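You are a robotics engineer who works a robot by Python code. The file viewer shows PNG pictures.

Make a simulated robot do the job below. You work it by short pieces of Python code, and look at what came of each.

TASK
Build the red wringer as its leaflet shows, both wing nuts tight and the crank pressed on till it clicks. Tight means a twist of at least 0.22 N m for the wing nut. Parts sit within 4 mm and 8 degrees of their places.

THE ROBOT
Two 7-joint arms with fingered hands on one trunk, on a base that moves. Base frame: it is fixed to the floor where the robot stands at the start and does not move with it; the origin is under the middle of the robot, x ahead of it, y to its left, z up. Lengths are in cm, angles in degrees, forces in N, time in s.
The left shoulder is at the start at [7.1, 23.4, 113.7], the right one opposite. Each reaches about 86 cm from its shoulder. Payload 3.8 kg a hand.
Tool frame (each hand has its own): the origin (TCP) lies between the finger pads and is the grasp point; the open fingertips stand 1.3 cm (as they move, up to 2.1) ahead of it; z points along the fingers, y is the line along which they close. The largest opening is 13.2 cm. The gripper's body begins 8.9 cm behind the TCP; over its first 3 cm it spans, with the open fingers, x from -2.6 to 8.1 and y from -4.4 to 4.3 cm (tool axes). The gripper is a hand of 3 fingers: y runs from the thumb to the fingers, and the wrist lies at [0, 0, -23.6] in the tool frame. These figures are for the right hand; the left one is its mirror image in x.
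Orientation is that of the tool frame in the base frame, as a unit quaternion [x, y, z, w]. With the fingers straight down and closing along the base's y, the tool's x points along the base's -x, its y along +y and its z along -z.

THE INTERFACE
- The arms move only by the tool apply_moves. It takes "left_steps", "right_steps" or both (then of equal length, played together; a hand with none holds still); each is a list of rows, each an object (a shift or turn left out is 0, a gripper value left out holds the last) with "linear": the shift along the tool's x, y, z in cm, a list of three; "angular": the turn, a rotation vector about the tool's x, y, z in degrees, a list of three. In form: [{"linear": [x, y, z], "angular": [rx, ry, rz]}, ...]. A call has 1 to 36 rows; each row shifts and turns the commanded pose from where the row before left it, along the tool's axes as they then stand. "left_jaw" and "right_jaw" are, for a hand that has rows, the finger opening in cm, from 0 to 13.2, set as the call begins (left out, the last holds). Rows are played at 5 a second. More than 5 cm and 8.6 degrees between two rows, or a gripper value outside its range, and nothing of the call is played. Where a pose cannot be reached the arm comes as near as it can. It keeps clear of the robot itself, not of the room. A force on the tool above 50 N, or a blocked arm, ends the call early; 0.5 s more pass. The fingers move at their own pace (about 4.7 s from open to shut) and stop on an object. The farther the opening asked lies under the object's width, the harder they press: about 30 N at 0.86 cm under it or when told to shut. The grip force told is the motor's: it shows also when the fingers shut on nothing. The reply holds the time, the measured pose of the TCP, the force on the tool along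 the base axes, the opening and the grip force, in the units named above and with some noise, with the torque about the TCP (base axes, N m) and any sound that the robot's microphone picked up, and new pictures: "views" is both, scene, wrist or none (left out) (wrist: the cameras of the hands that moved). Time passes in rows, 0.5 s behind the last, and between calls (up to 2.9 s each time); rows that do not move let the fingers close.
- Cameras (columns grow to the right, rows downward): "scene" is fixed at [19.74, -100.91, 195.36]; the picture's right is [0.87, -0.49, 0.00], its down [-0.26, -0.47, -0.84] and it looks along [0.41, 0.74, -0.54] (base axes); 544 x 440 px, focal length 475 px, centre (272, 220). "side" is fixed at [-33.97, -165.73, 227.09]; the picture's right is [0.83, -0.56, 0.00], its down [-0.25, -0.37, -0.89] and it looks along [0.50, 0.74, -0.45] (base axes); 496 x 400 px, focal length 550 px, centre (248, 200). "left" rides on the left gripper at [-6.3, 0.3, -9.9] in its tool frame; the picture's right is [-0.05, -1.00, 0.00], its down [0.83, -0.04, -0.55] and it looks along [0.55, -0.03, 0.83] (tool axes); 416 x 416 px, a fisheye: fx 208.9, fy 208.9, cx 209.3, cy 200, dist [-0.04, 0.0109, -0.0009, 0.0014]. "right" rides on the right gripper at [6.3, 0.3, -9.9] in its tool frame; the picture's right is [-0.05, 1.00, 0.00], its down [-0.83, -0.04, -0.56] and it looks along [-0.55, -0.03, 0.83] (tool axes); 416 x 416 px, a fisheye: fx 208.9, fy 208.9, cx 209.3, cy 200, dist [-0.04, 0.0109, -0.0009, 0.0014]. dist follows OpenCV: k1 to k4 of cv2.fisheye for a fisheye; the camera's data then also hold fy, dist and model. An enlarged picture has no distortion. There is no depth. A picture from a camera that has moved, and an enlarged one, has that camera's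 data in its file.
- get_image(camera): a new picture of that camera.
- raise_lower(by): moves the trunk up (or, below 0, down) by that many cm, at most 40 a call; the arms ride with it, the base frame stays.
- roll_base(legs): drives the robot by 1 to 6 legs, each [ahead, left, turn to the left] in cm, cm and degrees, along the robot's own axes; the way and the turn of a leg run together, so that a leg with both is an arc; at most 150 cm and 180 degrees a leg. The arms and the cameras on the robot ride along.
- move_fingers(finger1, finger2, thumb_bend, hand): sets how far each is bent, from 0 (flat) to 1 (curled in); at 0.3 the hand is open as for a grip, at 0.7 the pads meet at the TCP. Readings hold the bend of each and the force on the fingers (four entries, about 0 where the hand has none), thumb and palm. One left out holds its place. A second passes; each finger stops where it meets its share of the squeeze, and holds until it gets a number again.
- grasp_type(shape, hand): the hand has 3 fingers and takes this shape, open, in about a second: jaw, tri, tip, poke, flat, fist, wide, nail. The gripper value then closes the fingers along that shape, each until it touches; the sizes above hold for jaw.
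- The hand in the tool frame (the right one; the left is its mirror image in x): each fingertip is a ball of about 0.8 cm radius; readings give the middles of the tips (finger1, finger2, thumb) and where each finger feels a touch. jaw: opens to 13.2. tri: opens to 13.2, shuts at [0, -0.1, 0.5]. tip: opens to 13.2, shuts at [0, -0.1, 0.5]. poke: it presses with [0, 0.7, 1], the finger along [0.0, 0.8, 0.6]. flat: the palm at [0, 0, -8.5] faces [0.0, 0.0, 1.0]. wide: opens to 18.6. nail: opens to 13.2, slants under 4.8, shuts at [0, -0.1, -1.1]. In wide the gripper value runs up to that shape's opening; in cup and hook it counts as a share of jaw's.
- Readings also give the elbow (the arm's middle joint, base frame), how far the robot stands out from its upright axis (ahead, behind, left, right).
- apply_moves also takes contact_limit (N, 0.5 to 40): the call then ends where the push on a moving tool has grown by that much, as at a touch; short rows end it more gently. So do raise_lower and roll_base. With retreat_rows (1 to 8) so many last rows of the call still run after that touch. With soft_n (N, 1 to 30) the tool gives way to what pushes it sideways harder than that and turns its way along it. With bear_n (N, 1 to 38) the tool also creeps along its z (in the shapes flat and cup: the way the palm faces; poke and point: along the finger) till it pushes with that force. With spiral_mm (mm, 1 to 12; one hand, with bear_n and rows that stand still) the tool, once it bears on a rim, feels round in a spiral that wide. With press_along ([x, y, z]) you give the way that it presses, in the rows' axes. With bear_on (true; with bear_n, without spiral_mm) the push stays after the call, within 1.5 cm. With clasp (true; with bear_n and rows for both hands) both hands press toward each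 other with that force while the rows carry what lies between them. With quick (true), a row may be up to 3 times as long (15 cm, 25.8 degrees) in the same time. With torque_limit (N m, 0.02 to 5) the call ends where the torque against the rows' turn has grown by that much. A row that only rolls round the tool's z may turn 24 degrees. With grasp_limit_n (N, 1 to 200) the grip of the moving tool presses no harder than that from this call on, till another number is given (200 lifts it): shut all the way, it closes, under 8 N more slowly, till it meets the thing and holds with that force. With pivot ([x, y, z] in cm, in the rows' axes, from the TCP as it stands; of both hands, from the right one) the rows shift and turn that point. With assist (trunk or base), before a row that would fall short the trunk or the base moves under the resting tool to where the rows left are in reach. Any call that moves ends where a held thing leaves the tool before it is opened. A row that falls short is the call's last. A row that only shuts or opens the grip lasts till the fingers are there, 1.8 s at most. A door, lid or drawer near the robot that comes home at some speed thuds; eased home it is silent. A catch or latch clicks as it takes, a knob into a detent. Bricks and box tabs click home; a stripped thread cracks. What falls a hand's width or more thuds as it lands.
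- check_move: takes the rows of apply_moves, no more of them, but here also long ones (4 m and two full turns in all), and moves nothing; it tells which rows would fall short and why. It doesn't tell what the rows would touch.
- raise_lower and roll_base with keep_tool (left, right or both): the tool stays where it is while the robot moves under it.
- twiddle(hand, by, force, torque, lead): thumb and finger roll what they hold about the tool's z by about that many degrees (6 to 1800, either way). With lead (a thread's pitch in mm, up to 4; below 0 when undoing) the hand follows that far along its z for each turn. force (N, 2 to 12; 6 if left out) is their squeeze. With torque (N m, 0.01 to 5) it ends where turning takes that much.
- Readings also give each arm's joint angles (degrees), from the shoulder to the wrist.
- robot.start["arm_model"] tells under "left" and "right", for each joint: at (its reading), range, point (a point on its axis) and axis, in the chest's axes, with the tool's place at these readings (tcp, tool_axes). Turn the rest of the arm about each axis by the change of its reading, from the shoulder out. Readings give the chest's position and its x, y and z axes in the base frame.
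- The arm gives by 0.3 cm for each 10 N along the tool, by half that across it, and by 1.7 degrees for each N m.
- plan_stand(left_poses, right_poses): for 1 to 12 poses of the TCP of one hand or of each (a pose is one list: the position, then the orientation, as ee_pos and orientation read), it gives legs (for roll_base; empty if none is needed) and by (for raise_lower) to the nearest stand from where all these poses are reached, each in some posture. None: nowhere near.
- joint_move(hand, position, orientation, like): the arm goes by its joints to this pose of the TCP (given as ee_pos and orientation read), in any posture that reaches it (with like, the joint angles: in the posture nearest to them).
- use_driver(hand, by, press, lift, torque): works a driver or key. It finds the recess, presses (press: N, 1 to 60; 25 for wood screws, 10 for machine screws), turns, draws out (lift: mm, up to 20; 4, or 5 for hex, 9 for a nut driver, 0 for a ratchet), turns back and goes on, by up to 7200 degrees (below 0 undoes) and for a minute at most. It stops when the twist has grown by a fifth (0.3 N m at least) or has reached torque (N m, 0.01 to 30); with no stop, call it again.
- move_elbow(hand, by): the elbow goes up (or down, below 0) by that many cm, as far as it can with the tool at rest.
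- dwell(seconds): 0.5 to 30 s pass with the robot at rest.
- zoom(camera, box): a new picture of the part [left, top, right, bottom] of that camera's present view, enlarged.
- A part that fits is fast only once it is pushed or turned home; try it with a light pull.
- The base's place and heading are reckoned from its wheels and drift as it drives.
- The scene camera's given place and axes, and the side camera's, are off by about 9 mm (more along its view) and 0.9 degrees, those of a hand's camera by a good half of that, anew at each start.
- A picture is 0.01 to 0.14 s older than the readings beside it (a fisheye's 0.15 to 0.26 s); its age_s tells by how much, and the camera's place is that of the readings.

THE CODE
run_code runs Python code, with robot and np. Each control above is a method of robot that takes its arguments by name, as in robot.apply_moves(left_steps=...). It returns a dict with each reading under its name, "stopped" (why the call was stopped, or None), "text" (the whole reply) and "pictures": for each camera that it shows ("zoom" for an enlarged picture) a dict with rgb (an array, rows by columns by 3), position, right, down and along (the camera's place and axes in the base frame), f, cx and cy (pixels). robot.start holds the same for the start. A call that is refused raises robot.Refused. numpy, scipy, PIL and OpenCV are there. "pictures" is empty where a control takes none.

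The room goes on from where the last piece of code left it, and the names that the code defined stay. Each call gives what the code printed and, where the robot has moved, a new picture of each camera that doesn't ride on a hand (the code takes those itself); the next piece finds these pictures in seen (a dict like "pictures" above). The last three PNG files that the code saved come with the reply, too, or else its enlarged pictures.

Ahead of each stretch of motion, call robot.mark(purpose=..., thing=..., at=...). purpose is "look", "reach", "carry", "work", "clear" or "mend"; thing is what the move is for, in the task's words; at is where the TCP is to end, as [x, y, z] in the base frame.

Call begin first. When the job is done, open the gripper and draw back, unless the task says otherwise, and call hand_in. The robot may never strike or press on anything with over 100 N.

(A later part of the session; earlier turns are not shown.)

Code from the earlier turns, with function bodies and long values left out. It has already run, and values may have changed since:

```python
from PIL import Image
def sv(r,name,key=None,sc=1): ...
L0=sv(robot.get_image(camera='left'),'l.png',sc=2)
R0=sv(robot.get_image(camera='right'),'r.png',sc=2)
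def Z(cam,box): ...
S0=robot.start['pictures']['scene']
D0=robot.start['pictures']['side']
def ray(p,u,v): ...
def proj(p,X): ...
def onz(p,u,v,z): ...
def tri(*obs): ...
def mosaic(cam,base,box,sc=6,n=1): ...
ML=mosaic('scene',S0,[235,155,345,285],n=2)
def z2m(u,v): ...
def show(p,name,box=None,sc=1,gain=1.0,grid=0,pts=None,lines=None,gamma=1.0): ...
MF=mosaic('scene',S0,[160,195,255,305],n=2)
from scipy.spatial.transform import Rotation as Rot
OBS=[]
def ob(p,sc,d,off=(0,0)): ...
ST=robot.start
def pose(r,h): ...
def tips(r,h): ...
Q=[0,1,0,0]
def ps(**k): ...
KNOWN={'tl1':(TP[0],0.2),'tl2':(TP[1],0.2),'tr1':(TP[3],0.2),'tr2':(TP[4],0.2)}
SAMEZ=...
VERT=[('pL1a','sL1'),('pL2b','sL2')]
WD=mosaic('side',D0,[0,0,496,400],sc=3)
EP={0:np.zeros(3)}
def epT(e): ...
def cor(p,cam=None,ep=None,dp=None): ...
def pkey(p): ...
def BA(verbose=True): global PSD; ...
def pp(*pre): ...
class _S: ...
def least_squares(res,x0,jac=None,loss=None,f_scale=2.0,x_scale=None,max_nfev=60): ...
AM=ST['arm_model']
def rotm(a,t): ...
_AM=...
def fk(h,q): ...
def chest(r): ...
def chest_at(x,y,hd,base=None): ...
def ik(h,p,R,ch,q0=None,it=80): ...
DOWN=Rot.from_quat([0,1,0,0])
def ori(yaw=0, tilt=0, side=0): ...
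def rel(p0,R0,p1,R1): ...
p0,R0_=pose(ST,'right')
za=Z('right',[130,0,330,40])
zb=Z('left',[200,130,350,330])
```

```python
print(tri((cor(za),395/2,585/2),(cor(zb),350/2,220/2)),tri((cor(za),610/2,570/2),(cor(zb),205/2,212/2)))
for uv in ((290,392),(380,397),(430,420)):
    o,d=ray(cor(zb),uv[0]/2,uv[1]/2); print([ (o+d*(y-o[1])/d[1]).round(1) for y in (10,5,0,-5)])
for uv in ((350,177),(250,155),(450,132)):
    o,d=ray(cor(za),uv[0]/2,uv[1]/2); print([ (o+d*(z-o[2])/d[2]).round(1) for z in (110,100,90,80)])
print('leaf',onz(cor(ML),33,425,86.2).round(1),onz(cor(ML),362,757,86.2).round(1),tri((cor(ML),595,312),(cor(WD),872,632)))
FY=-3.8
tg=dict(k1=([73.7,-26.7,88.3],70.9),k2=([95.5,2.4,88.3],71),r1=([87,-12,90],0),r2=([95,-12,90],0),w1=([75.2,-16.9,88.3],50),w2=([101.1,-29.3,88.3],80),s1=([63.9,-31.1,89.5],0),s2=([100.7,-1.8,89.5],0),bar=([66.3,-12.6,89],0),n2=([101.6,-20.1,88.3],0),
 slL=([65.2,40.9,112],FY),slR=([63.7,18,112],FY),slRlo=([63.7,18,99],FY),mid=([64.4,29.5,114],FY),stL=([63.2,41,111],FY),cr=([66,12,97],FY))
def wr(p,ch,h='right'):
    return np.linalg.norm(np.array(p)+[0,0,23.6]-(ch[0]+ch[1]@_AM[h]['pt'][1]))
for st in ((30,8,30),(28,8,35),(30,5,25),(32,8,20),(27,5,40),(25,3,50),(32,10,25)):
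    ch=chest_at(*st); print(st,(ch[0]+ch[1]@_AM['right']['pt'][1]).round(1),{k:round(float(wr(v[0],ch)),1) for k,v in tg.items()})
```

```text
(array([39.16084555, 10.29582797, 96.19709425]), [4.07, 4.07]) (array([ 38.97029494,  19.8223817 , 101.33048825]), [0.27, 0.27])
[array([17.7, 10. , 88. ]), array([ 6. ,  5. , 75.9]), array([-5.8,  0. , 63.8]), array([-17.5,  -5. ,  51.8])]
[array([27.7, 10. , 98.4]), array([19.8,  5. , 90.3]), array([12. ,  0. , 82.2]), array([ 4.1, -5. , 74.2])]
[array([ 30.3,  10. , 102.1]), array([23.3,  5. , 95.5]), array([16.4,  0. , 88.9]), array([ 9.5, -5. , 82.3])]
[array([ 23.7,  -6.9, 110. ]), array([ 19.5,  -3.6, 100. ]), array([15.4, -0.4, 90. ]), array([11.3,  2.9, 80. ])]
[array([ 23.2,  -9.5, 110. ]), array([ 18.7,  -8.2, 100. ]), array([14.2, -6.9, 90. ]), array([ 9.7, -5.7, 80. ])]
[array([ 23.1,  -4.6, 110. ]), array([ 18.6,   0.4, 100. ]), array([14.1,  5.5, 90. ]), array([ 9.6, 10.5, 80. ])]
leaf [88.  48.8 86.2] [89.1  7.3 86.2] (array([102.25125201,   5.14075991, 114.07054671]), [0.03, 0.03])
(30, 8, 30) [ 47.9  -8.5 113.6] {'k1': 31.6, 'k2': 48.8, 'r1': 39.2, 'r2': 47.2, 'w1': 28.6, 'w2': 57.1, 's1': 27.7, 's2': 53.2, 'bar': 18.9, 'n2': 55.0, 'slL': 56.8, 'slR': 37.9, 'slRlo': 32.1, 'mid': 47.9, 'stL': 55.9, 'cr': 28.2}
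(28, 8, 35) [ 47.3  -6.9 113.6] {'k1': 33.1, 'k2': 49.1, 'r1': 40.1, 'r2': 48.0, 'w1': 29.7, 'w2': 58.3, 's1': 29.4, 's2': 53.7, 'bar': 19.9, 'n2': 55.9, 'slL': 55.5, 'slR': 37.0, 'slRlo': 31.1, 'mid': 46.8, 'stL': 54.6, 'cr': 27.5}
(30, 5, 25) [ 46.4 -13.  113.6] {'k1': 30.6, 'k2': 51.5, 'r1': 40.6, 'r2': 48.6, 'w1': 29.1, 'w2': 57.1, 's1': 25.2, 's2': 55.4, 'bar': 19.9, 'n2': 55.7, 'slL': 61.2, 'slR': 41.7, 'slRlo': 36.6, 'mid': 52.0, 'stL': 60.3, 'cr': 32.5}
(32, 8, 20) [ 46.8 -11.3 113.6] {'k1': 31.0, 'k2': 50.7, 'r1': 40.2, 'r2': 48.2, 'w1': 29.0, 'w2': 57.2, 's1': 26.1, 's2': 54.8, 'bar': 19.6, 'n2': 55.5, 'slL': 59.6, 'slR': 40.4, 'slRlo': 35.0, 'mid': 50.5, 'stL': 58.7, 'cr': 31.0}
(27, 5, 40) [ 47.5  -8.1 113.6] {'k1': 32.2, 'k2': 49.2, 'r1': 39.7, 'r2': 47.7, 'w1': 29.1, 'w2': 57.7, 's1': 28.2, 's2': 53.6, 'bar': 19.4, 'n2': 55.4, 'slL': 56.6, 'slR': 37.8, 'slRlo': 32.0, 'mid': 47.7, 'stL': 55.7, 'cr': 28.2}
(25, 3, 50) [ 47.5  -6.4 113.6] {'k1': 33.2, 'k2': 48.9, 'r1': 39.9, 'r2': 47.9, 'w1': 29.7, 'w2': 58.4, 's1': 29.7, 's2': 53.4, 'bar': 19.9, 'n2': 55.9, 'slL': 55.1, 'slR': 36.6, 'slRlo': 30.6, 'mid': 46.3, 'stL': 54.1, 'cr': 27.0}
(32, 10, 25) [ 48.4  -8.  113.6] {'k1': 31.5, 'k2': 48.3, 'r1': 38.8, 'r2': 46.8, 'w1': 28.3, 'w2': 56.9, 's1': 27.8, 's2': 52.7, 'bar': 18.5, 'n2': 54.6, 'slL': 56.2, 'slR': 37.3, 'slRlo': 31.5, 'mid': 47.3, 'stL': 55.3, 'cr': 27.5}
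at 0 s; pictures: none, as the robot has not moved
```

```python
print(tri((cor(za),197/2,292/2),(cor(zb),350/2,220/2)),tri((cor(za),305/2,285/2),(cor(zb),205/2,212/2)))
def chk(st,p,R,h='right',cur=None):
    cur=cur or ST; b=cur['robot x, y, heading']
    Rz=Rot.from_euler('z',b[2]-st[2],degrees=True); p2=Rz.apply(np.array(p,float)-[st[0],st[1],0])+[b[0],b[1],0]; R2=Rz*R
    p0,R0=pose(cur,h); return robot.check_move(**{h+'_steps':[rel(p0,R0,p2,R2)]})['text'].split('\n')[0]
def axes(z,y):
    z=np.array(z,float); z/=np.linalg.norm(z); y=np.array(y,float); y-=z*(y@z); y/=np.linalg.norm(y); return Rot.from_matrix(np.stack([np.cross(y,z),y,z],1))
T=[('k1up',[73.7,-26.7,100],ori(-109,-15)),('k1',[73.7,-26.7,88.3],ori(-109,-15)),('slL',[65.2,40.9,113],ori(FY,-15)),('slLlo',[65.2,40.9,99],ori(FY,-15)),('k2',[95.5,2.4,88.3],ori(71,15)),('slR',[63.7,18,113],ori(FY,15)),('slRlo',[63.7,18,99],ori(FY,15)),
('r1',[87,-12,90],ori(-90)),('mid',[64.4,29.5,113],ori(-94)),('midlo',[64.4,29.5,96],ori(-94)),('w2',[101.1,-29.3,88.3],ori(-95)),('s1',[63.9,-31.1,89.5],ori(-80)),('s2',[100.7,-1.8,89.5],ori(-60)),('bar',[66.3,-12.6,89.5],ori(-90)),('barup',[66.3,-12.6,100],ori(-90)),('n2',[101.6,-20.1,88.3],ori(-90)),('stL',[63.2,41,112],ori(0)),('stR',[65.7,18,112],ori(0)),('cr',[63.3,10,96],axes([-.7,.7,0],[0,0,1])),('cr2',[63.3,10,96],axes([-.7,.7,0],[0,0,-1]))]
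for st in ((25,4,42),):
    ch=chest_at(*st); q=None
    for n,p,R in T:
        q,e=ik('right',p,R,ch,None,200); print(n,q.round(0),round(e,2),round(float(np.linalg.norm(fk('right',q)[2][5]-fk('right',q)[2][1])),1),'|',chk(st,p,R)[:210])
```

```text
(array([  7.49263801, -10.220794  ,  43.35923102]), [0.46, 0.46]) (array([ 6.95464056,  9.89930251, 41.32252504]), [0.12, 0.12])
k1up [ 93. 145. -87. 107. 124. -86.  40.] 7.19 41.8 | right hand would fall short: row 1 (row 1: joint 2 at its end (1 is at the shoulder); short by 16.6 cm and 50.0 degrees; another posture of the arm reaches the last pose; with assist the robot looks for a place
k1 [ 50. 145. -98. 119. 162. -34.  -4.] 2.11 36.8 | right hand would fall short: row 1 (row 1: joint 2, 4 at its end (1 is at the shoulder); short by 28.0 cm and 78.0 degrees; another posture of the arm reaches the last pose; with assist the robot looks for a pl
slL [ 128.   31.  -65.   46.  112. -110.    8.] 0.01 59.3 | every row is in reach
slLlo [113.  34. -67.  64. 106. -97.  12.] 0.0 55.7 | every row is in reach
k2 [  66.   98.  -55.   90.  104.  -64. -109.] 0.0 48.0 | every row is in reach
slR [ 129.   65.  -62.  119.  114. -112.   42.] 0.0 36.6 | every row is in reach
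slRlo [ 113.   64.  -68.  133.   97. -101.   49.] 0.0 30.4 | every row is in reach
r1 [ 80. 120. -78. 108. 107. -69.  49.] 0.0 41.1 | every row is in reach
mid [ 135.   54.  -78.   90.  118. -101.  115.] 0.0 47.9 | every row is in reach
midlo [116.  54. -80. 105. 103. -87. 122.] 0.0 42.6 | every row is in reach
w2 [ 76. 104. -90.  50. 126. -74.   6.] 0.01 58.7 | every row is in reach
s1 [ -45.   36.   76.  137.   86. -108.   19.] 0.0 28.2 | right hand would fall short: row 1 (row 1: joint 4 at its end (1 is at the shoulder); short by 38.0 cm and 83.0 degrees; another posture of the arm reaches the last pose; with assist the robot looks for a place
s2 [ 83.  87. -66.  67.  99. -85.  12.] 0.01 55.1 | every row is in reach
bar [ 42. 145. -59. 142. 122. -42.  50.] 3.18 25.9 | right hand would fall short: row 1 (row 1: joint 4, 6 at its end (1 is at the shoulder); short by 21.0 cm and 69.0 degrees; the last pose is in reach with the trunk moved by 5.0 cm; with assist the robot looks 
barup [104. 145. -74. 142. 120. -90.  64.] 1.88 25.9 | right hand would fall short: row 1 (row 1: joint 2, 4 at its end (1 is at the shoulder); short by 10.8 cm and 41.0 degrees; another posture of the arm reaches the last pose; with assist the robot looks for a pl
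n2 [ 76. 102. -79.  60. 114. -76.  17.] 0.0 56.7 | every row is in reach
stL [ 130.   30.  -68.   60.  104. -108.   14.] 0.01 56.7 | every row is in reach
stR [ 120.   71.  -58.  112.  119. -109.   28.] 0.0 39.6 | every row is in reach
cr [ 142.  131. -145.  130.  162.  -56. -103.] 7.18 31.7 | every row is in reach
cr2 [  6.  74.  -2. 114. 162. -68.  80.] 0.0 38.7 | every row is in reach
at 0 s; pictures: scene, side
```

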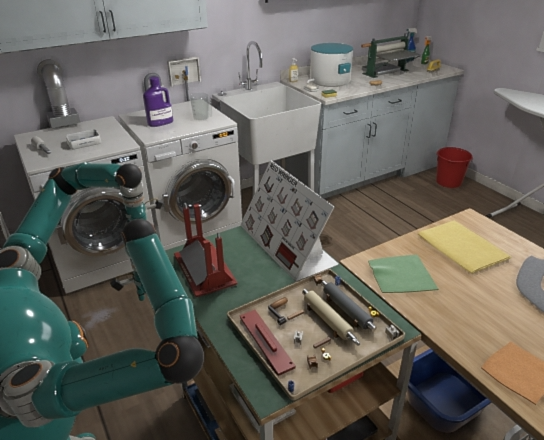

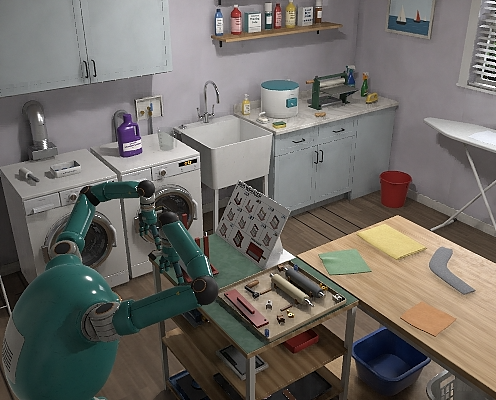

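```python
import time, re
T2=[('k1',[73.7,-26.7,88.3],ori(-109,-10)),('k1up',[73.7,-26.7,100],ori(-109,-10)),('s1',[63.9,-31.1,89.5],ori(-80)),('bar',[66.3,-12.6,89.5],ori(-90)),('barup',[66.3,-8,102],ori(-90)),('w1',[75.2,-16.9,88.3],ori(-130)),('n1',[78.5,-26.8,88.3],ori(-90)),
('w2',[101.1,-29.3,88.3],ori(-95)),('n2',[101.6,-20.1,88.3],ori(-90)),('s2',[100.7,-1.8,89.5],ori(-60)),('slL',[65.2,40.9,112],ori(FY)),('slLlo',[65.2,40.9,99],ori(FY,-12)),('stL',[63.2,41,112],ori(0)),('slR',[63.7,18,112],ori(FY)),('slRlo',[63.7,18,99],ori(FY,12))]
t0=time.time()
for st in ((30,8,20),(28,8,26),(27,6,32),(32,10,15),(26,8,30)):
    o=[]
    for n,p,R in T2:
        t=chk(st,p,R)
        if 'every row' not in t: o.append(n+':'+re.sub(r'.*\(row 1: ','',t).replace('(1 is at the shoulder)','').split('; with assist')[0][:130])
    print(st); print('\n'.join('   '+x for x in o))
print(time.time()-t0)
```

```text
(30, 8, 20)
   s1:joint 2, 4 at its end ; short by 22.2 cm and 48.0 degrees; another posture of the arm reaches the last pose
   bar:joint 4, 6 at its end ; short by 10.7 cm and 37.0 degrees; another posture of the arm reaches the last pose
   slL:the arm would meet the other arm; short by 4.0 cm and 3.0 degrees; no clear posture reaches the last pose from here; it does with 
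   stL:the arm would meet the other arm; short by 4.6 cm and 3.0 degrees; no clear posture reaches the last pose from here; it does with 
(28, 8, 26)
   s1:joint 2, 4 at its end ; short by 26.8 cm and 57.0 degrees; another posture of the arm reaches the last pose
   bar:joint 4, 6 at its end ; short by 13.6 cm and 45.0 degrees; the last pose is in reach with the trunk moved by 5.0 cm
(27, 6, 32)
   k1up:joint 2 at its end ; short by 5.4 cm and 16.0 degrees; another posture of the arm reaches the last pose
   s1:joint 4 at its end ; short by 27.8 cm and 60.0 degrees; another posture of the arm reaches the last pose
   bar:joint 4, 6 at its end ; short by 16.2 cm and 54.0 degrees; the last pose is in reach with the trunk moved by 5.0 cm
(32, 10, 15)
   s1:joint 2, 4 at its end ; short by 19.1 cm and 40.0 degrees; another posture of the arm reaches the last pose
   bar:joint 4, 6 at its end ; short by 10.5 cm and 34.0 degrees; another posture of the arm reaches the last pose
   slL:the arm would meet the other arm; short by 5.6 cm and 4.0 degrees; no clear posture reaches the last pose from here; it does with 
   slLlo:the arm would meet the other arm; short by 6.7 cm and 4.0 degrees; no clear posture reaches the last pose from here; it does with 
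   stL:the arm would meet the other arm; short by 5.2 cm and 2.0 degrees; no clear posture reaches the last pose from here; it does with 
(26, 8, 30)
   k1up:joint 2 at its end ; short by 1.9 cm and 6.0 degrees; another posture of the arm reaches the last pose
   s1:joint 2, 4 at its end ; short by 29.3 cm and 61.0 degrees; another posture of the arm reaches the last pose
   bar:joint 4, 6 at its end ; short by 14.1 cm and 46.0 degrees; another posture of the arm reaches the last pose
14.437911987304688
at 0 s; pictures: scene, side
```

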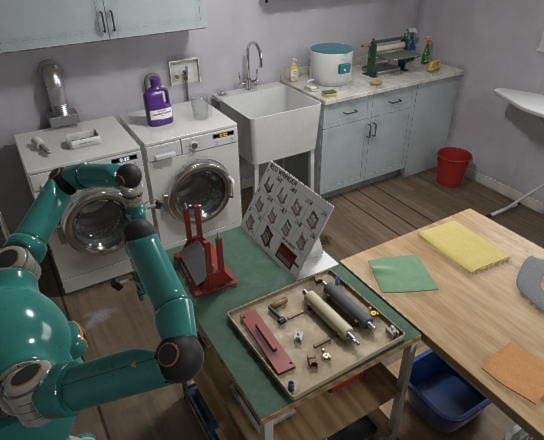

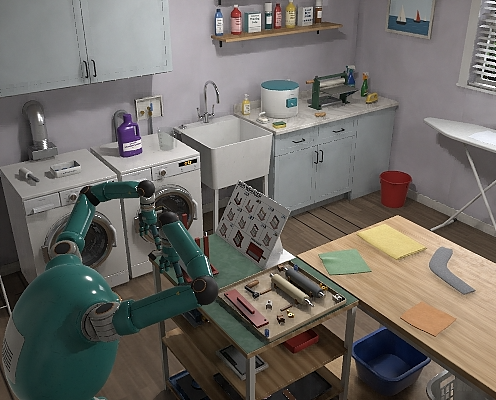

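```python
from scipy.spatial.transform import Slerp
CMD={h:pose(ST,h) for h in('left','right')}; CMD={h:(CMD[h][0],DOWN) for h in CMD}
CMD['right']=(np.array([35.47,-11.35,112.5]),DOWN); CMD['left']=(np.array([42.15,22.7,110.03]),DOWN)
LAST=ST; EPOCH=0; LOG=[]
def w2r(p,R):
    M,t=epT(EP[EPOCH]); return M.T@(np.array(p,float)-t),Rot.from_matrix(M.T)*R
def r2w(p,R):
    M,t=epT(EP[EPOCH]); return M@np.array(p,float)+t,Rot.from_matrix(M)*R
def path(h,wps,v=3.5,w=8.0,blend=3.0,n=None,ease=True):
    # wps in world coordinates; returns list of poses in the reported frame
    P=[CMD[h]]+[w2r(*x) for x in wps]
    seg=[max(np.linalg.norm(b[0]-a[0])/v,np.degrees((a[1].inv()*b[1]).magnitude())/w,1e-3) for a,b in zip(P,P[1:])]
    s=np.concatenate([[0],np.cumsum(seg)]); L=s[-1]; pos=np.array([p[0] for p in P]); sl=Slerp(s,Rot.concatenate([p[1] for p in P]))
    def at(t):
        b=min(blend/v,t,L-t); tt=np.clip(t+np.linspace(-b,b,9),0,L)
        return np.array([np.interp(tt,s,pos[:,i]).mean() for i in range(3)]),sl(tt).mean()
    def prof(n):
        u=np.ones(n)
        if ease and n>=4: u[0]=0.5; u[-1]=0.4; u[-2]=0.8
        return u
    if n is None:
        n=1
        while prof(n).sum()<L-1e-6: n+=1
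    u=prof(n); return [at(min(L,t)) for t in np.cumsum(u)/u.sum()*L]
def torows(h,ps_):
    a=CMD[h]; rows=[]
    for b in ps_: rows.append(rel(a[0],a[1],b[0],b[1])); a=b
    return rows
def brief(r,hs=('right',)):
    for h in hs:
        p,R=pose(r,h); pw,Rw=r2w(p,R)
        print('t',r['time'],h,'pos',pw.round(2),'err',(p-CMD[h][0]).round(2),np.degrees((R*CMD[h][1].inv()).as_rotvec()).round(1),'F',r[h+'_force'],'T',r[h+'_torque'],'w',r[h+'_grip_width'],'gf',r[h+'_grip_force'],'ff',r[h+'_finger forces'])
        print('   q',r[h+'_joint angles'],'tips',r[h+'_fingertips'],'chest',r['chest position'])
    if r['stopped']: print('STOPPED:',r['stopped'])
    ex={k:v for k,v in r.items() if k not in ST}
    if ex: print('   extra',ex)
    ex=[l for l in r['text'].split('\n') if l.split(':')[0] not in r]
    if ex: print('   text',ex)
def sync(r,h,g=1.0):
    p,R=pose(r,h); c,C=CMD[h]; CMD[h]=(c+g*(p-c),Rot.from_rotvec(g*(R*C.inv()).as_rotvec())*C)
def play(pp_,hold=0,check=False,quiet=False,**kw):
    global LAST
    args={h+'_steps':torows(h,v)+[{'linear':[0,0,0]}]*hold for h,v in pp_.items()}
    if check: print({h:len(v) for h,v in args.items()},robot.check_move(**args)['text']); return
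    r=robot.apply_moves(**args,**kw); LAST=r; LOG.append(r)
    for h,v in pp_.items():
        if v: CMD[h]=v[-1]
    if not quiet or r['stopped']: brief(r,list(pp_))
    for h in pp_:
        if r['stopped'] or 'bear_n' in kw or 'soft_n' in kw or np.linalg.norm(pose(r,h)[0]-CMD[h][0])>0.8: sync(r,h)
    return r
def go(wps,h='right',v=3.5,w=8.0,blend=3.0,jaw=None,n=None,ease=True,**kw):
    if jaw is not None: kw[h+'_jaw']=jaw
    return play({h:path(h,wps,v,w,blend,n,ease) if wps else []},**kw)
def cur(h='right'): return r2w(*CMD[h])
def mark(purpose,thing,at): robot.mark(purpose=purpose,thing=thing,at=[round(float(x),1) for x in at])
SB=(28,8,26)
def tobody(st,p,R):
    Rz=Rot.from_euler('z',-st[2],degrees=True); return Rz.apply(np.array(p,float)-[st[0],st[1],0]),Rz*R
K1=np.array([73.75,-26.7,88.4]); RK1=ori(-109,-12)
pre=K1-RK1.apply([0,0,11])
pr=tobody(SB,pre,RK1); print(pre,pr[0])
PR=path('right',[([33,-35,108],ori(-65,-6)),pr],v=4,w=8.2,blend=10); PL=path('left',[([24,42,104],ori(25))],n=len(PR))
play({'right':PR,'left':PL},check=True)
```

```text
[ 73.00541632 -28.86242802  99.15962361] [ 24.29117539 -52.8608068   99.15962361]
{'right_steps': 18, 'left_steps': 18} right hand would fall short: row 18 (row 18: joint 2 at its end (1 is at the shoulder); short by 1.1 cm and 3.0 degrees; another posture of the arm reaches the last pose; with assist the robot looks for a place from which the rows are in reach)
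left fingertips at the last pose, as now bent (base frame): [[21.9, 49.2, 103.5], [19.8, 48.2, 103.5], [27.2, 35.2, 103.6]]
right fingertips at the last pose, as now bent (base frame): [[30.3, -57.2, 98.9], [28.6, -58.9, 98.4], [18.9, -47.5, 98.8]]
at 0 s; pictures: scene, side
```

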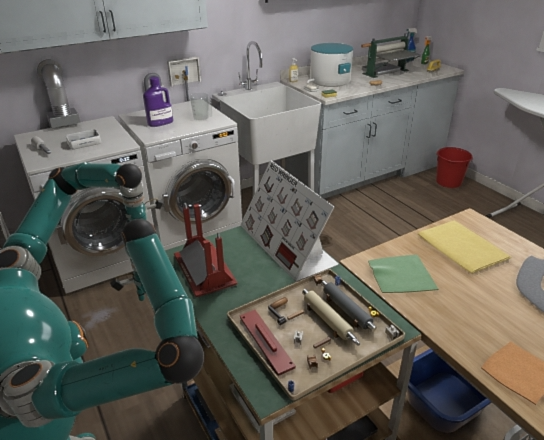

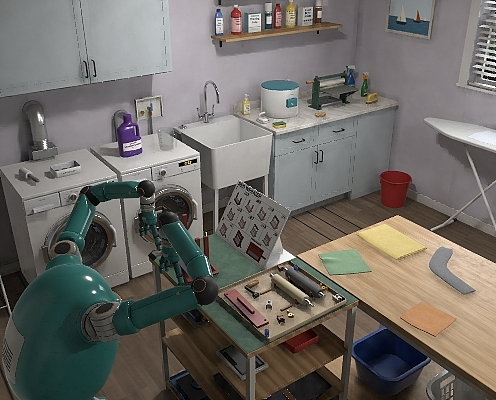

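```python
SB=(28.5,8,24)
pre=np.array([78,-24,101.]); pr=tobody(SB,pre,RK1)
PR=path('right',[([35,-35,108],ori(-70,-6)),pr],v=4,w=8.2,blend=10); PL=path('left',[([24,42,104],ori(25))],n=len(PR))
play({'right':PR,'left':PL},check=True)
mark('reach','first brown bearing block',pre)
r=play({'right':PR,'left':PL},right_jaw=3.8)
def hz(box,h='right'):
    z=Z(h,box); z['cam']=h; z['ep']=EPOCH; return z
def hi(h='right'):
    z=robot.get_image(camera=h)['pictures'][h]; z['cam']=h; z['ep']=EPOCH; return z
R1=hi(); show(R1,'a.png',sc=2.5,grid=50)
p,R=CMD['right']; print(R.inv().apply(R1['position']-p)); p,R=pose(r,'right'); print(R.inv().apply(R1['position']-p), R.inv().apply(R1['along']),R.inv().apply(R1['right'])); print(r['stands out'],r['robot x, y, heading'])
```

```text
{'right_steps': 18, 'left_steps': 18} every row is in reach
left fingertips at the last pose, as now bent (base frame): [[21.9, 49.2, 103.5], [19.8, 48.2, 103.5], [27.2, 35.2, 103.6]]
right fingertips at the last pose, as now bent (base frame): [[38.4, -53.5, 100.7], [36.8, -55.2, 100.2], [26.7, -44.2, 100.6]]
t 4.0 right pos [ 32.11 -49.41 100.95] err [-0.09 -0.04 -0.05] [ 0.3 -0.1 -0.3] F [0.4, 0.4, 0.3] T [0.02, -0.02, 0.04] w 3.88 gf 0.1 ff [0.0, 0.0, 0.0, 0.0, 0.1, 0.0]
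   q [97.9, 133.8, -78.5, 115.3, 119.7, -78.2, 46.8] tips [[1.17, 2.62, 0.49], [-1.18, 2.66, 0.44], [0.02, -2.77, 0.38]] chest [2.47, 0.05, 112.26]
t 4.0 left pos [ 23.96  42.08 104.1 ] err [-0.04  0.08  0.1 ] [-0.2  0.1  0.2] F [0.1, -0.6, -0.6] T [0.0, 0.0, 0.01] w 13.19 gf 0.0 ff [0.1, 0.0, 0.1, 0.1, 0.0, 0.1]
   q [113.5, 137.1, -73.1, 136.0, -61.5, 98.0, -38.3] tips [[-1.23, 7.35, 0.51], [1.16, 7.41, 0.51], [-0.05, -7.47, 0.38]] chest [2.47, 0.05, 112.26]
   extra {"left joints allow a turn about the tool's z of": [140.0, -220.0], "right joints allow a turn about the tool's z of": [130.0, -220.0]}
[ 6.26284562  0.34730466 -9.71006949]
[ 6.41784706  0.35075912 -9.70717813] [-0.55511835 -0.03117531  0.83115744] [-0.05265108  0.99858611  0.00235925]
[37.6, 28.0, 60.5, 60.5] [-0.22, -0.1, 0.0]
at 4 s; pictures: scene, side, a.png
```

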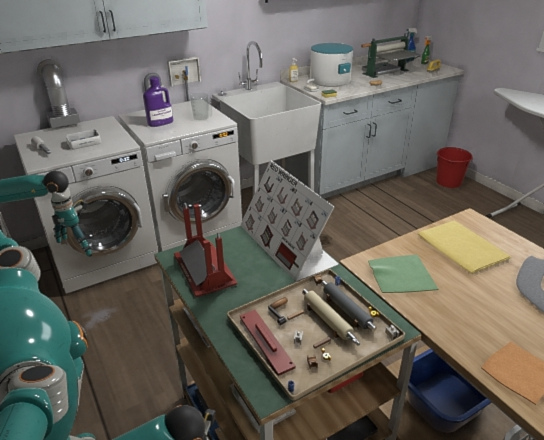

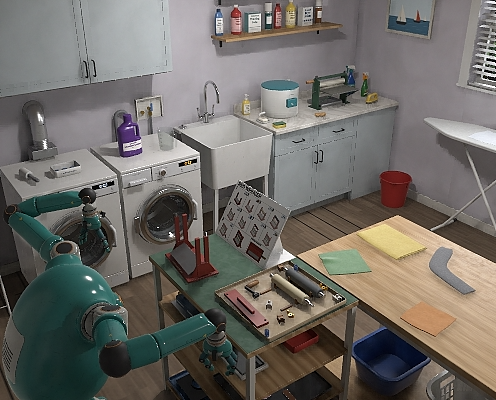

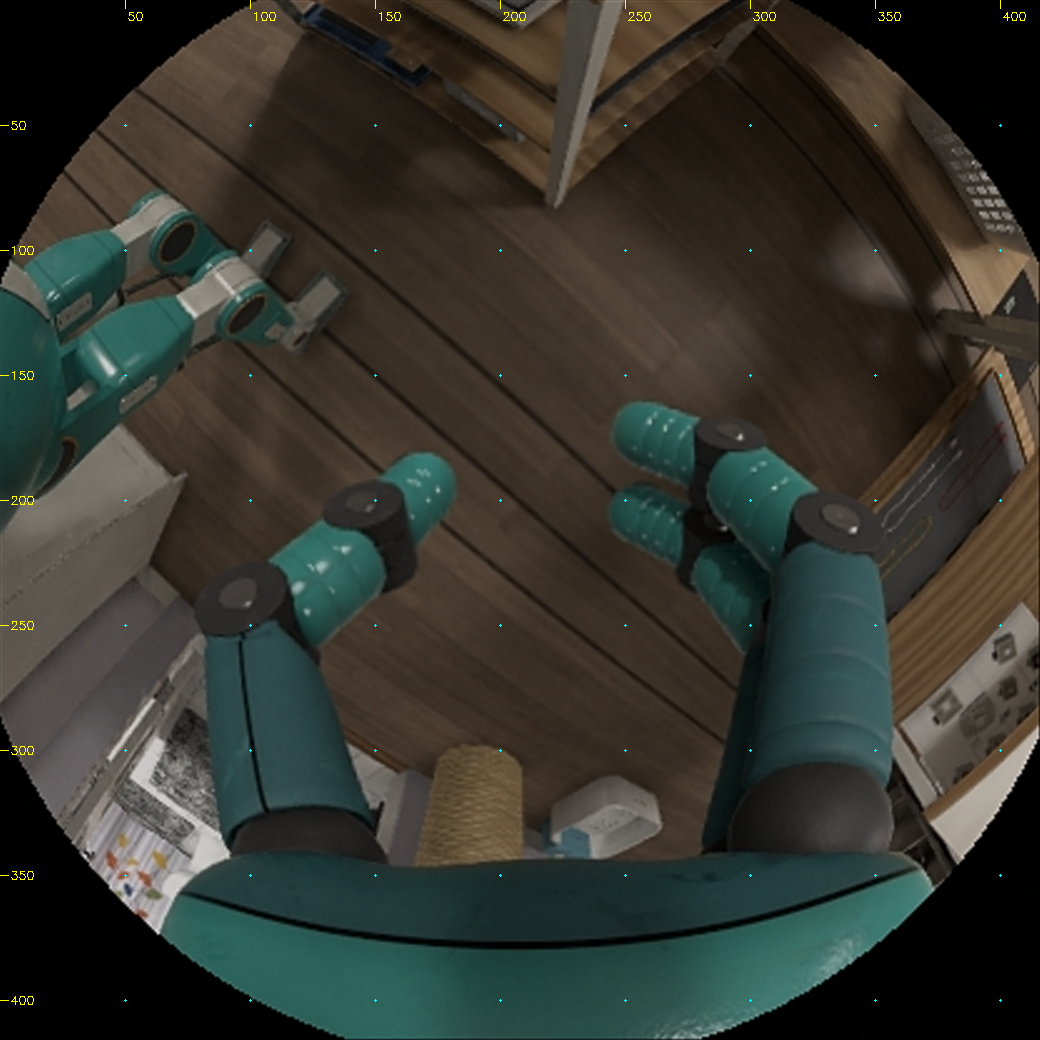

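```python
def fkw(r,h='right'):
    x,R,P,A=fk(h,r[h+'_joint angles']); c,C=chest(r); return c+C@x,Rot.from_matrix(C@R)
for h in('left','right'):
    x,R=fkw(r,h); print(x.round(2),CMD[h][0].round(2),np.degrees((R*CMD[h][1].inv()).as_rotvec()).round(2))
def fz(cam,X,n=1,w=None,h=None):
    base=S0 if cam=='scene' else D0; u,v=proj(cor(base),X)[0]; H,W=base['rgb'].shape[:2]
    w=w or int(W/6)-3; h=h or int(H/6)-3
    x0=int(np.clip(u-w/2,2,W-w-2)); y0=int(np.clip(v-h/2,2,H-h-2))
    P=mosaic(cam,base,[x0,y0,x0+w,y0+h],n=n); P['cam']=cam; return P
DF2=fz('side',[64.5,29.5,97],2,w=79,h=80); DH2=fz('side',CMD['right'][0]+[0,0,6]); MH2=fz('scene',CMD['left'][0]+[0,0,6])
TP2=np.vstack([tips(r,'left'),tips(r,'right')])
show(cor(DF2),'a.png',sc=3,grid=50,gain=1.3); show(cor(DH2),'b.png',sc=2,grid=50,pts=TP2,gain=1.4); show(cor(MH2),'c.png',sc=2,grid=50,pts=TP2,gain=1.3);
```

```text
[ 23.9   42.03 103.92] [ 24.  42. 104.] [-0.22 -0.03  0.03]
[ 32.   -49.37 100.86] [ 32.2  -49.37 101.  ] [ 0.27  0.13 -0.35]
at 4 s; pictures: a.png, b.png, c.png
```

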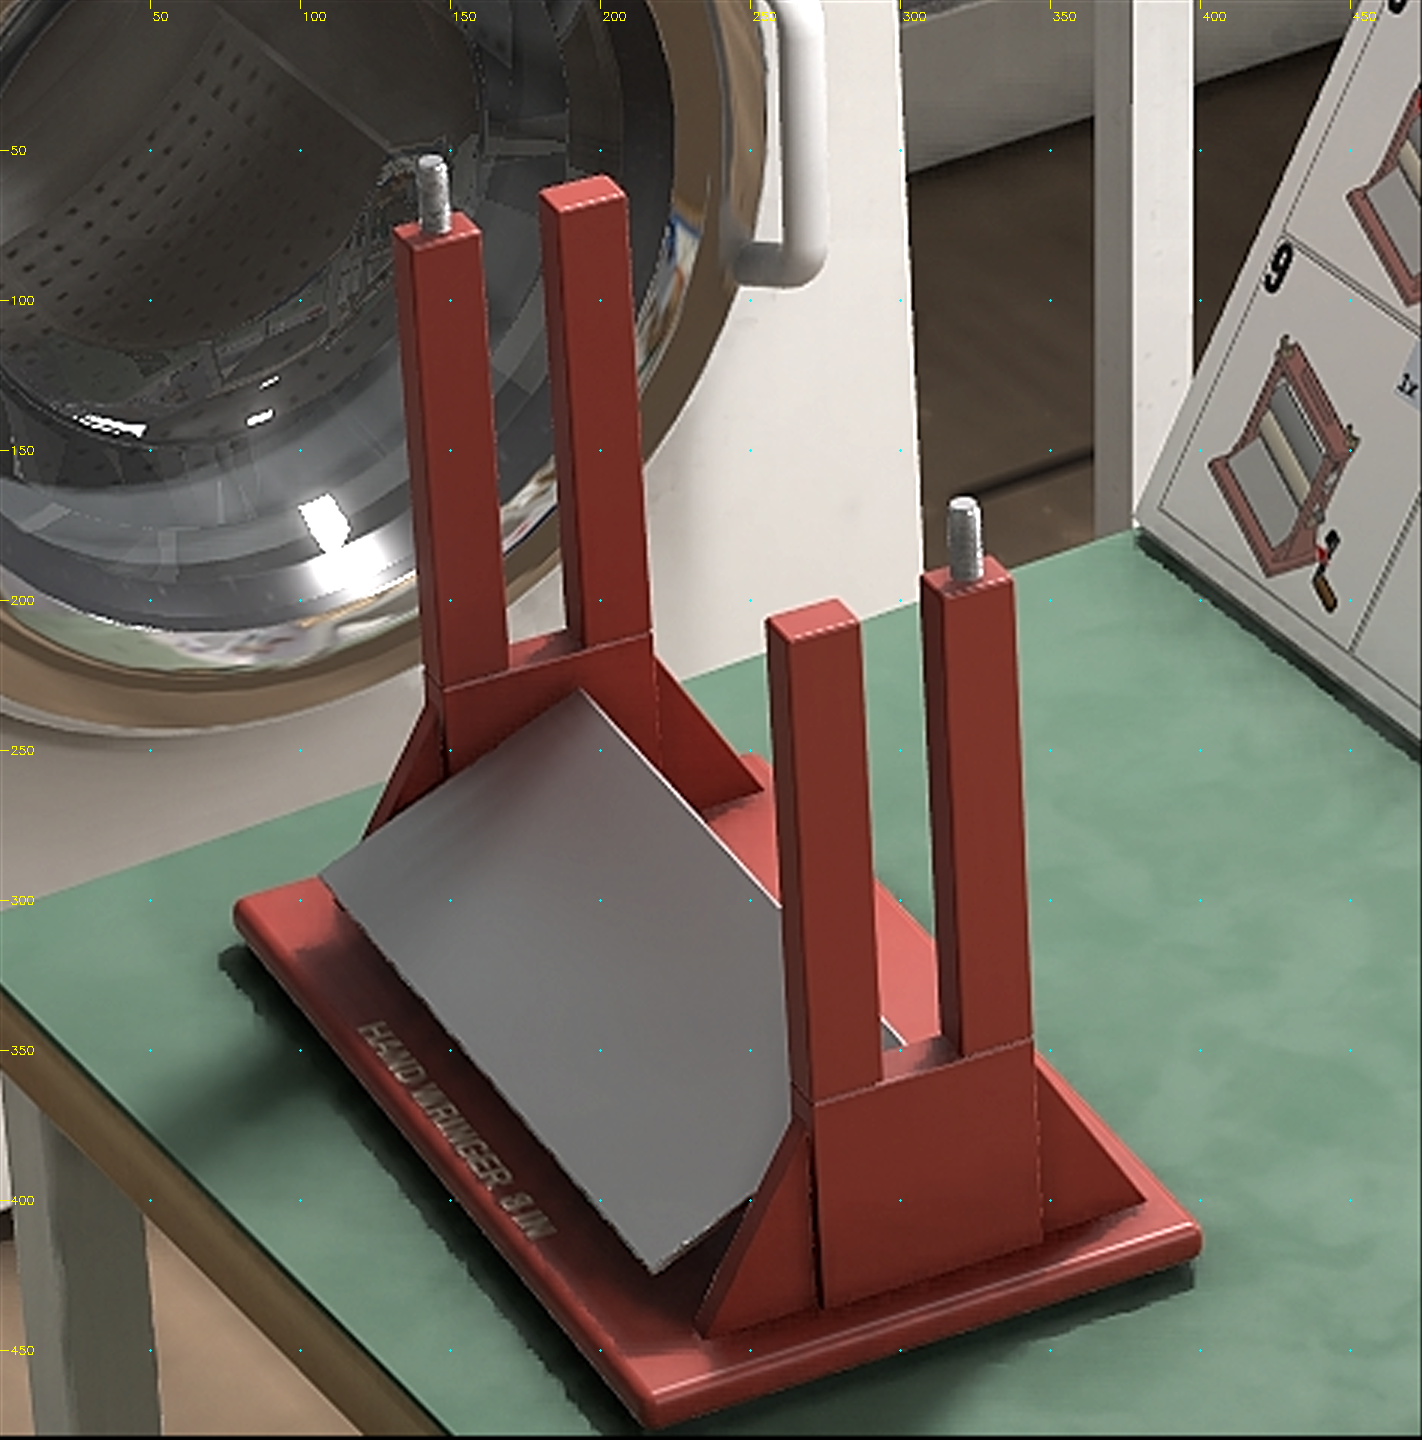

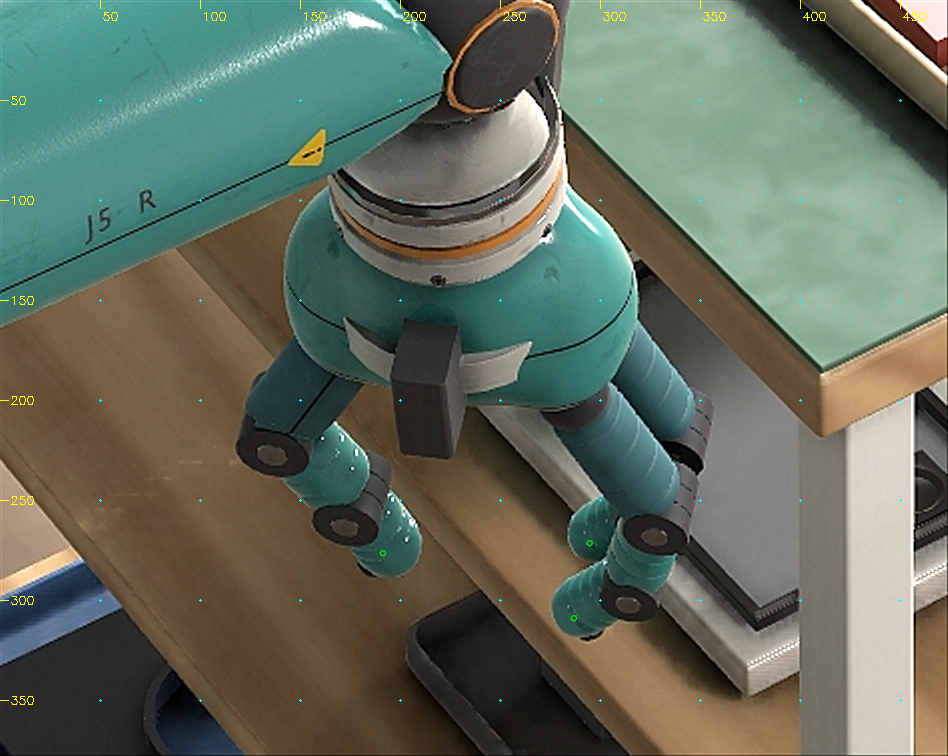

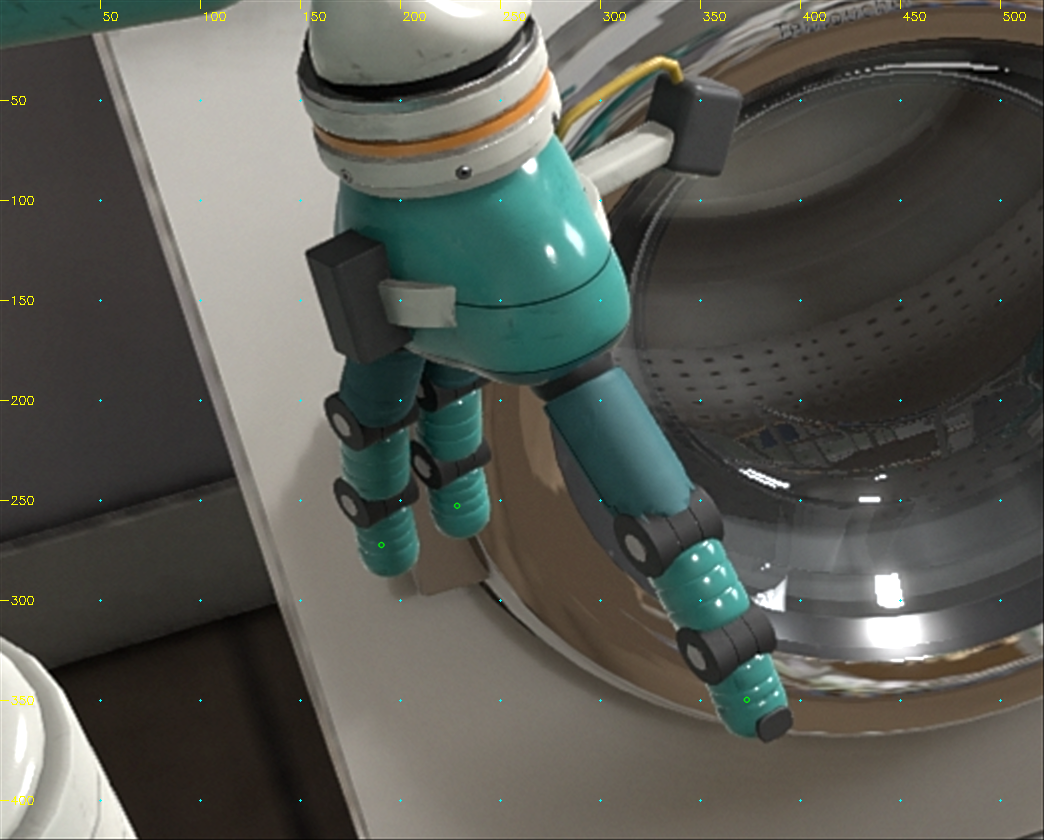

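```python
ob(DH2,2,dict(ur3=(390,546),ur1=(595,534),ur2=(579,611))); ob(MH2,2,dict(ul2=(389,547),ul1=(460,508),ul3=(752,705)))
for n,i in (('ul1',0),('ul2',1),('ul3',2),('ur1',3),('ur2',4),('ur3',5)): KNOWN[n]=(TP2[i],0.2)
ob(DF2,3,dict(st1=(431,161),st2=(963,503),pl1=(318,876),pl2=(580,688),pl4=(651,1272),sL1=(443,692),sL2=(652,634),sR1=(814,1105),sR2=(1033,1038),pR1a=(788,644),pR1b=(860,622),pR2a=(943,599),pR2b=(1014,578)))
ob(MF,2.2,dict(sR1=(631,1054),sR2=(851,989),pR1a=(586,637),pR1b=(660,616),pR2a=(746,594),pR2b=(818,574)))
SAMEZ[7]+=['pR1a','pR1b','pR2a','pR2b']; SAMEZ[8]+=['sR1','sR2']; VERT+=[('pR1a','sR1'),('pR2b','sR2')]
BA()
mark('reach','first brown bearing block',pre)
d=Rot.from_euler('z',-SB[2],degrees=True).apply([SB[0]+.2,SB[1]+.1,0])
r=robot.roll_base(legs=[[0,0,SB[2]],[float(d[0]),float(d[1]),0]]); LAST=r
EPOCH=1; EP[1]=np.zeros(3)
for h in('left','right'): sync(r,h)
brief(r,('left','right')); print(r['robot x, y, heading'],r['trunk travel left (down, up)'])
R2=hi(); show(R2,'a.png',sc=2.5,grid=50);
```

```text
cost 43.5 485 288
scene [-0.15 -0.15 -1.71 -0.65 -0.07  0.66] [0.22 0.24 0.33 0.09 0.09 0.09]
side [ 0.12 -0.11  0.06  0.44 -0.19  0.17] [0.33 0.35 0.5  0.08 0.09 0.09]
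left [-0.04 -0.14  0.66  0.9  -0.63 -0.  ] [0.21 0.2  0.18 0.28 0.2  0.19]
right [-0.13  0.05 -0.57  0.06 -0.47  0.15] [0.19 0.12 0.17 0.15 0.15 0.13]
t 11.5 left pos [ 29.52  54.36 104.09] err [0. 0. 0.] [ 0. -0. -0.] F [0.1, 0.3, 0.1] T [0.0, -0.02, -0.02] w 13.19 gf 0.1 ff [0.0, 0.0, 0.0, 0.1, 0.0, 0.0]
   q [113.5, 137.0, -73.0, 136.0, -61.6, 98.1, -38.2] tips [[-1.23, 7.35, 0.51], [1.16, 7.41, 0.51], [-0.05, -7.47, 0.38]] chest [26.34, 7.34, 112.33]
t 11.5 right pos [ 72.75 -26.33 100.96] err [0. 0. 0.] [0. 0. 0.] F [0.2, -0.4, 1.1] T [0.0, -0.02, 0.01] w 3.88 gf 0.0 ff [0.0, 0.0, 0.1, 0.0, 0.0, 0.1]
   q [97.9, 133.9, -78.5, 115.4, 119.7, -78.1, 46.6] tips [[1.17, 2.62, 0.49], [-1.18, 2.66, 0.44], [0.02, -2.77, 0.38]] chest [26.34, 7.34, 112.33]
STOPPED: stopped in leg 2: the robot was blocked (the scanner: something stands in the base's way); the commanded pose is now the measured one
   extra {'stops so far': 1, 'stopped in leg 2': "the robot was blocked (the scanner: something stands in the base's way); the commanded pose is now the measured one"}
[24.16, 6.59, 23.2] [-42.0, 6.1]
at 11 s; pictures: scene, side, a.png
```

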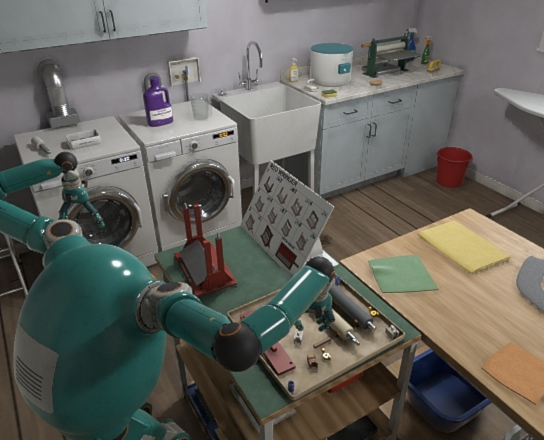

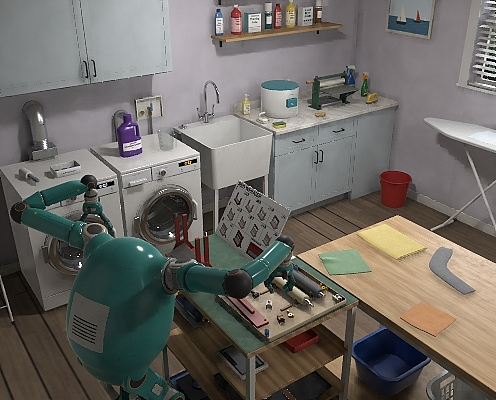

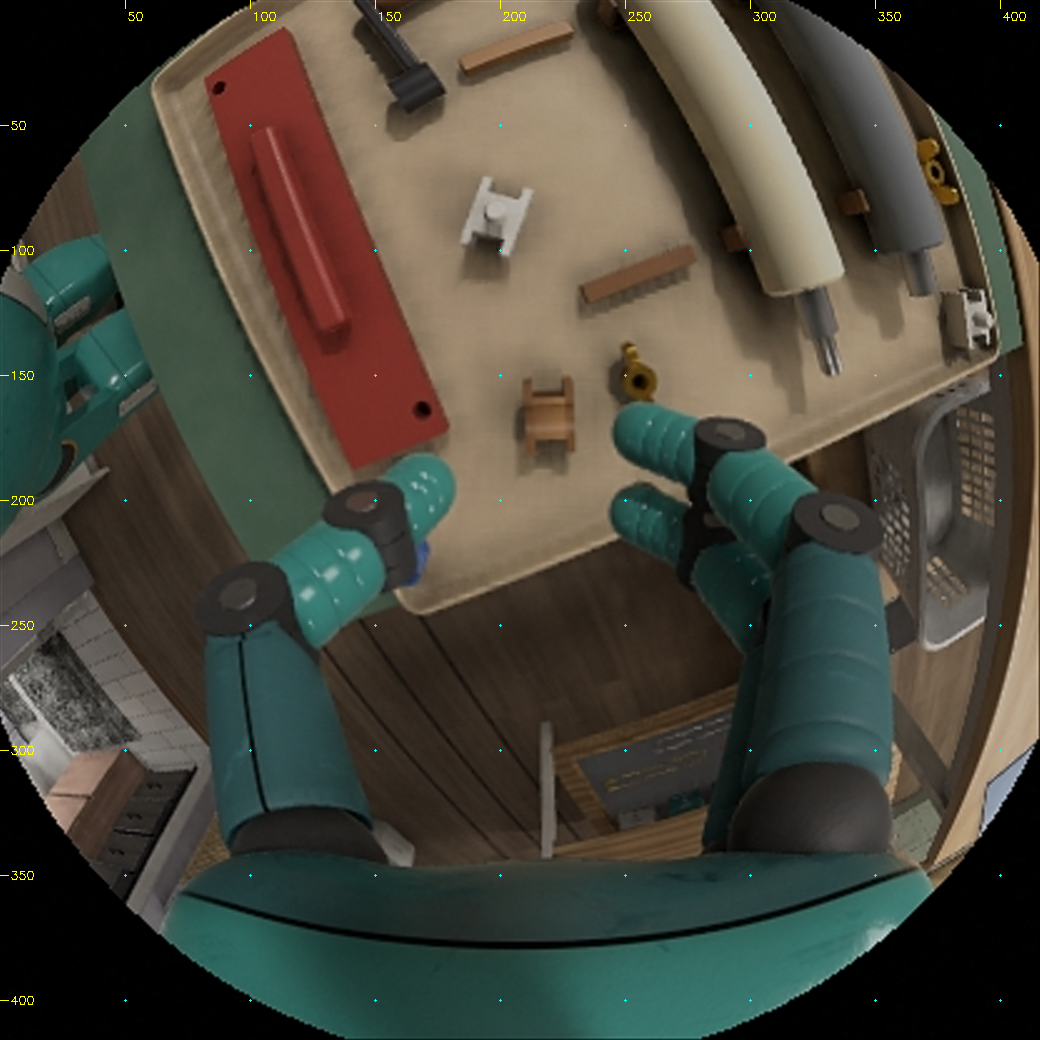

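```python
def hzat(X,size=70,h='right',base=None):
    base=base or hi(h); u,v=proj(cor(base),X)[0]
    x0=np.clip(u-size/2,0,416-size); y0=np.clip(v-size/2,0,416-size)
    return hz([x0,y0,x0+size,y0+size],h)
def sheet(ims,name,cols=2):
    H=max(i.shape[0] for i in ims); W=max(i.shape[1] for i in ims); rows=-(-len(ims)//cols); o=np.zeros((H*rows,W*cols,3),np.uint8)
    for k,i in enumerate(ims): o[k//cols*H:k//cols*H+i.shape[0],k%cols*W:k%cols*W+i.shape[1]]=i
    Image.fromarray(o).save(name)
A1=hzat([76,-26.7,88],80,base=R2); A2=hzat([75.2,-16.9,88.5],60,base=R2); A3=hzat([66,-24.5,87.7],70,base=R2); A4=hzat([66.5,-0.5,87.7],60,base=R2)
A5=hzat([101,-25,88],100,base=R2); A6=hzat([89,-26,89.5],60,base=R2)
sheet([show(p,None,sc=2,gain=1.2) for p in (A1,A2)],'a.png'); sheet([show(p,None,sc=2,gain=1.2) for p in (A3,A4)],'b.png'); sheet([show(p,None,sc=2,gain=1.3) for p in (A5,A6)],'c.png')
```

```text
at 11 s; pictures: a.png, b.png, c.png
```

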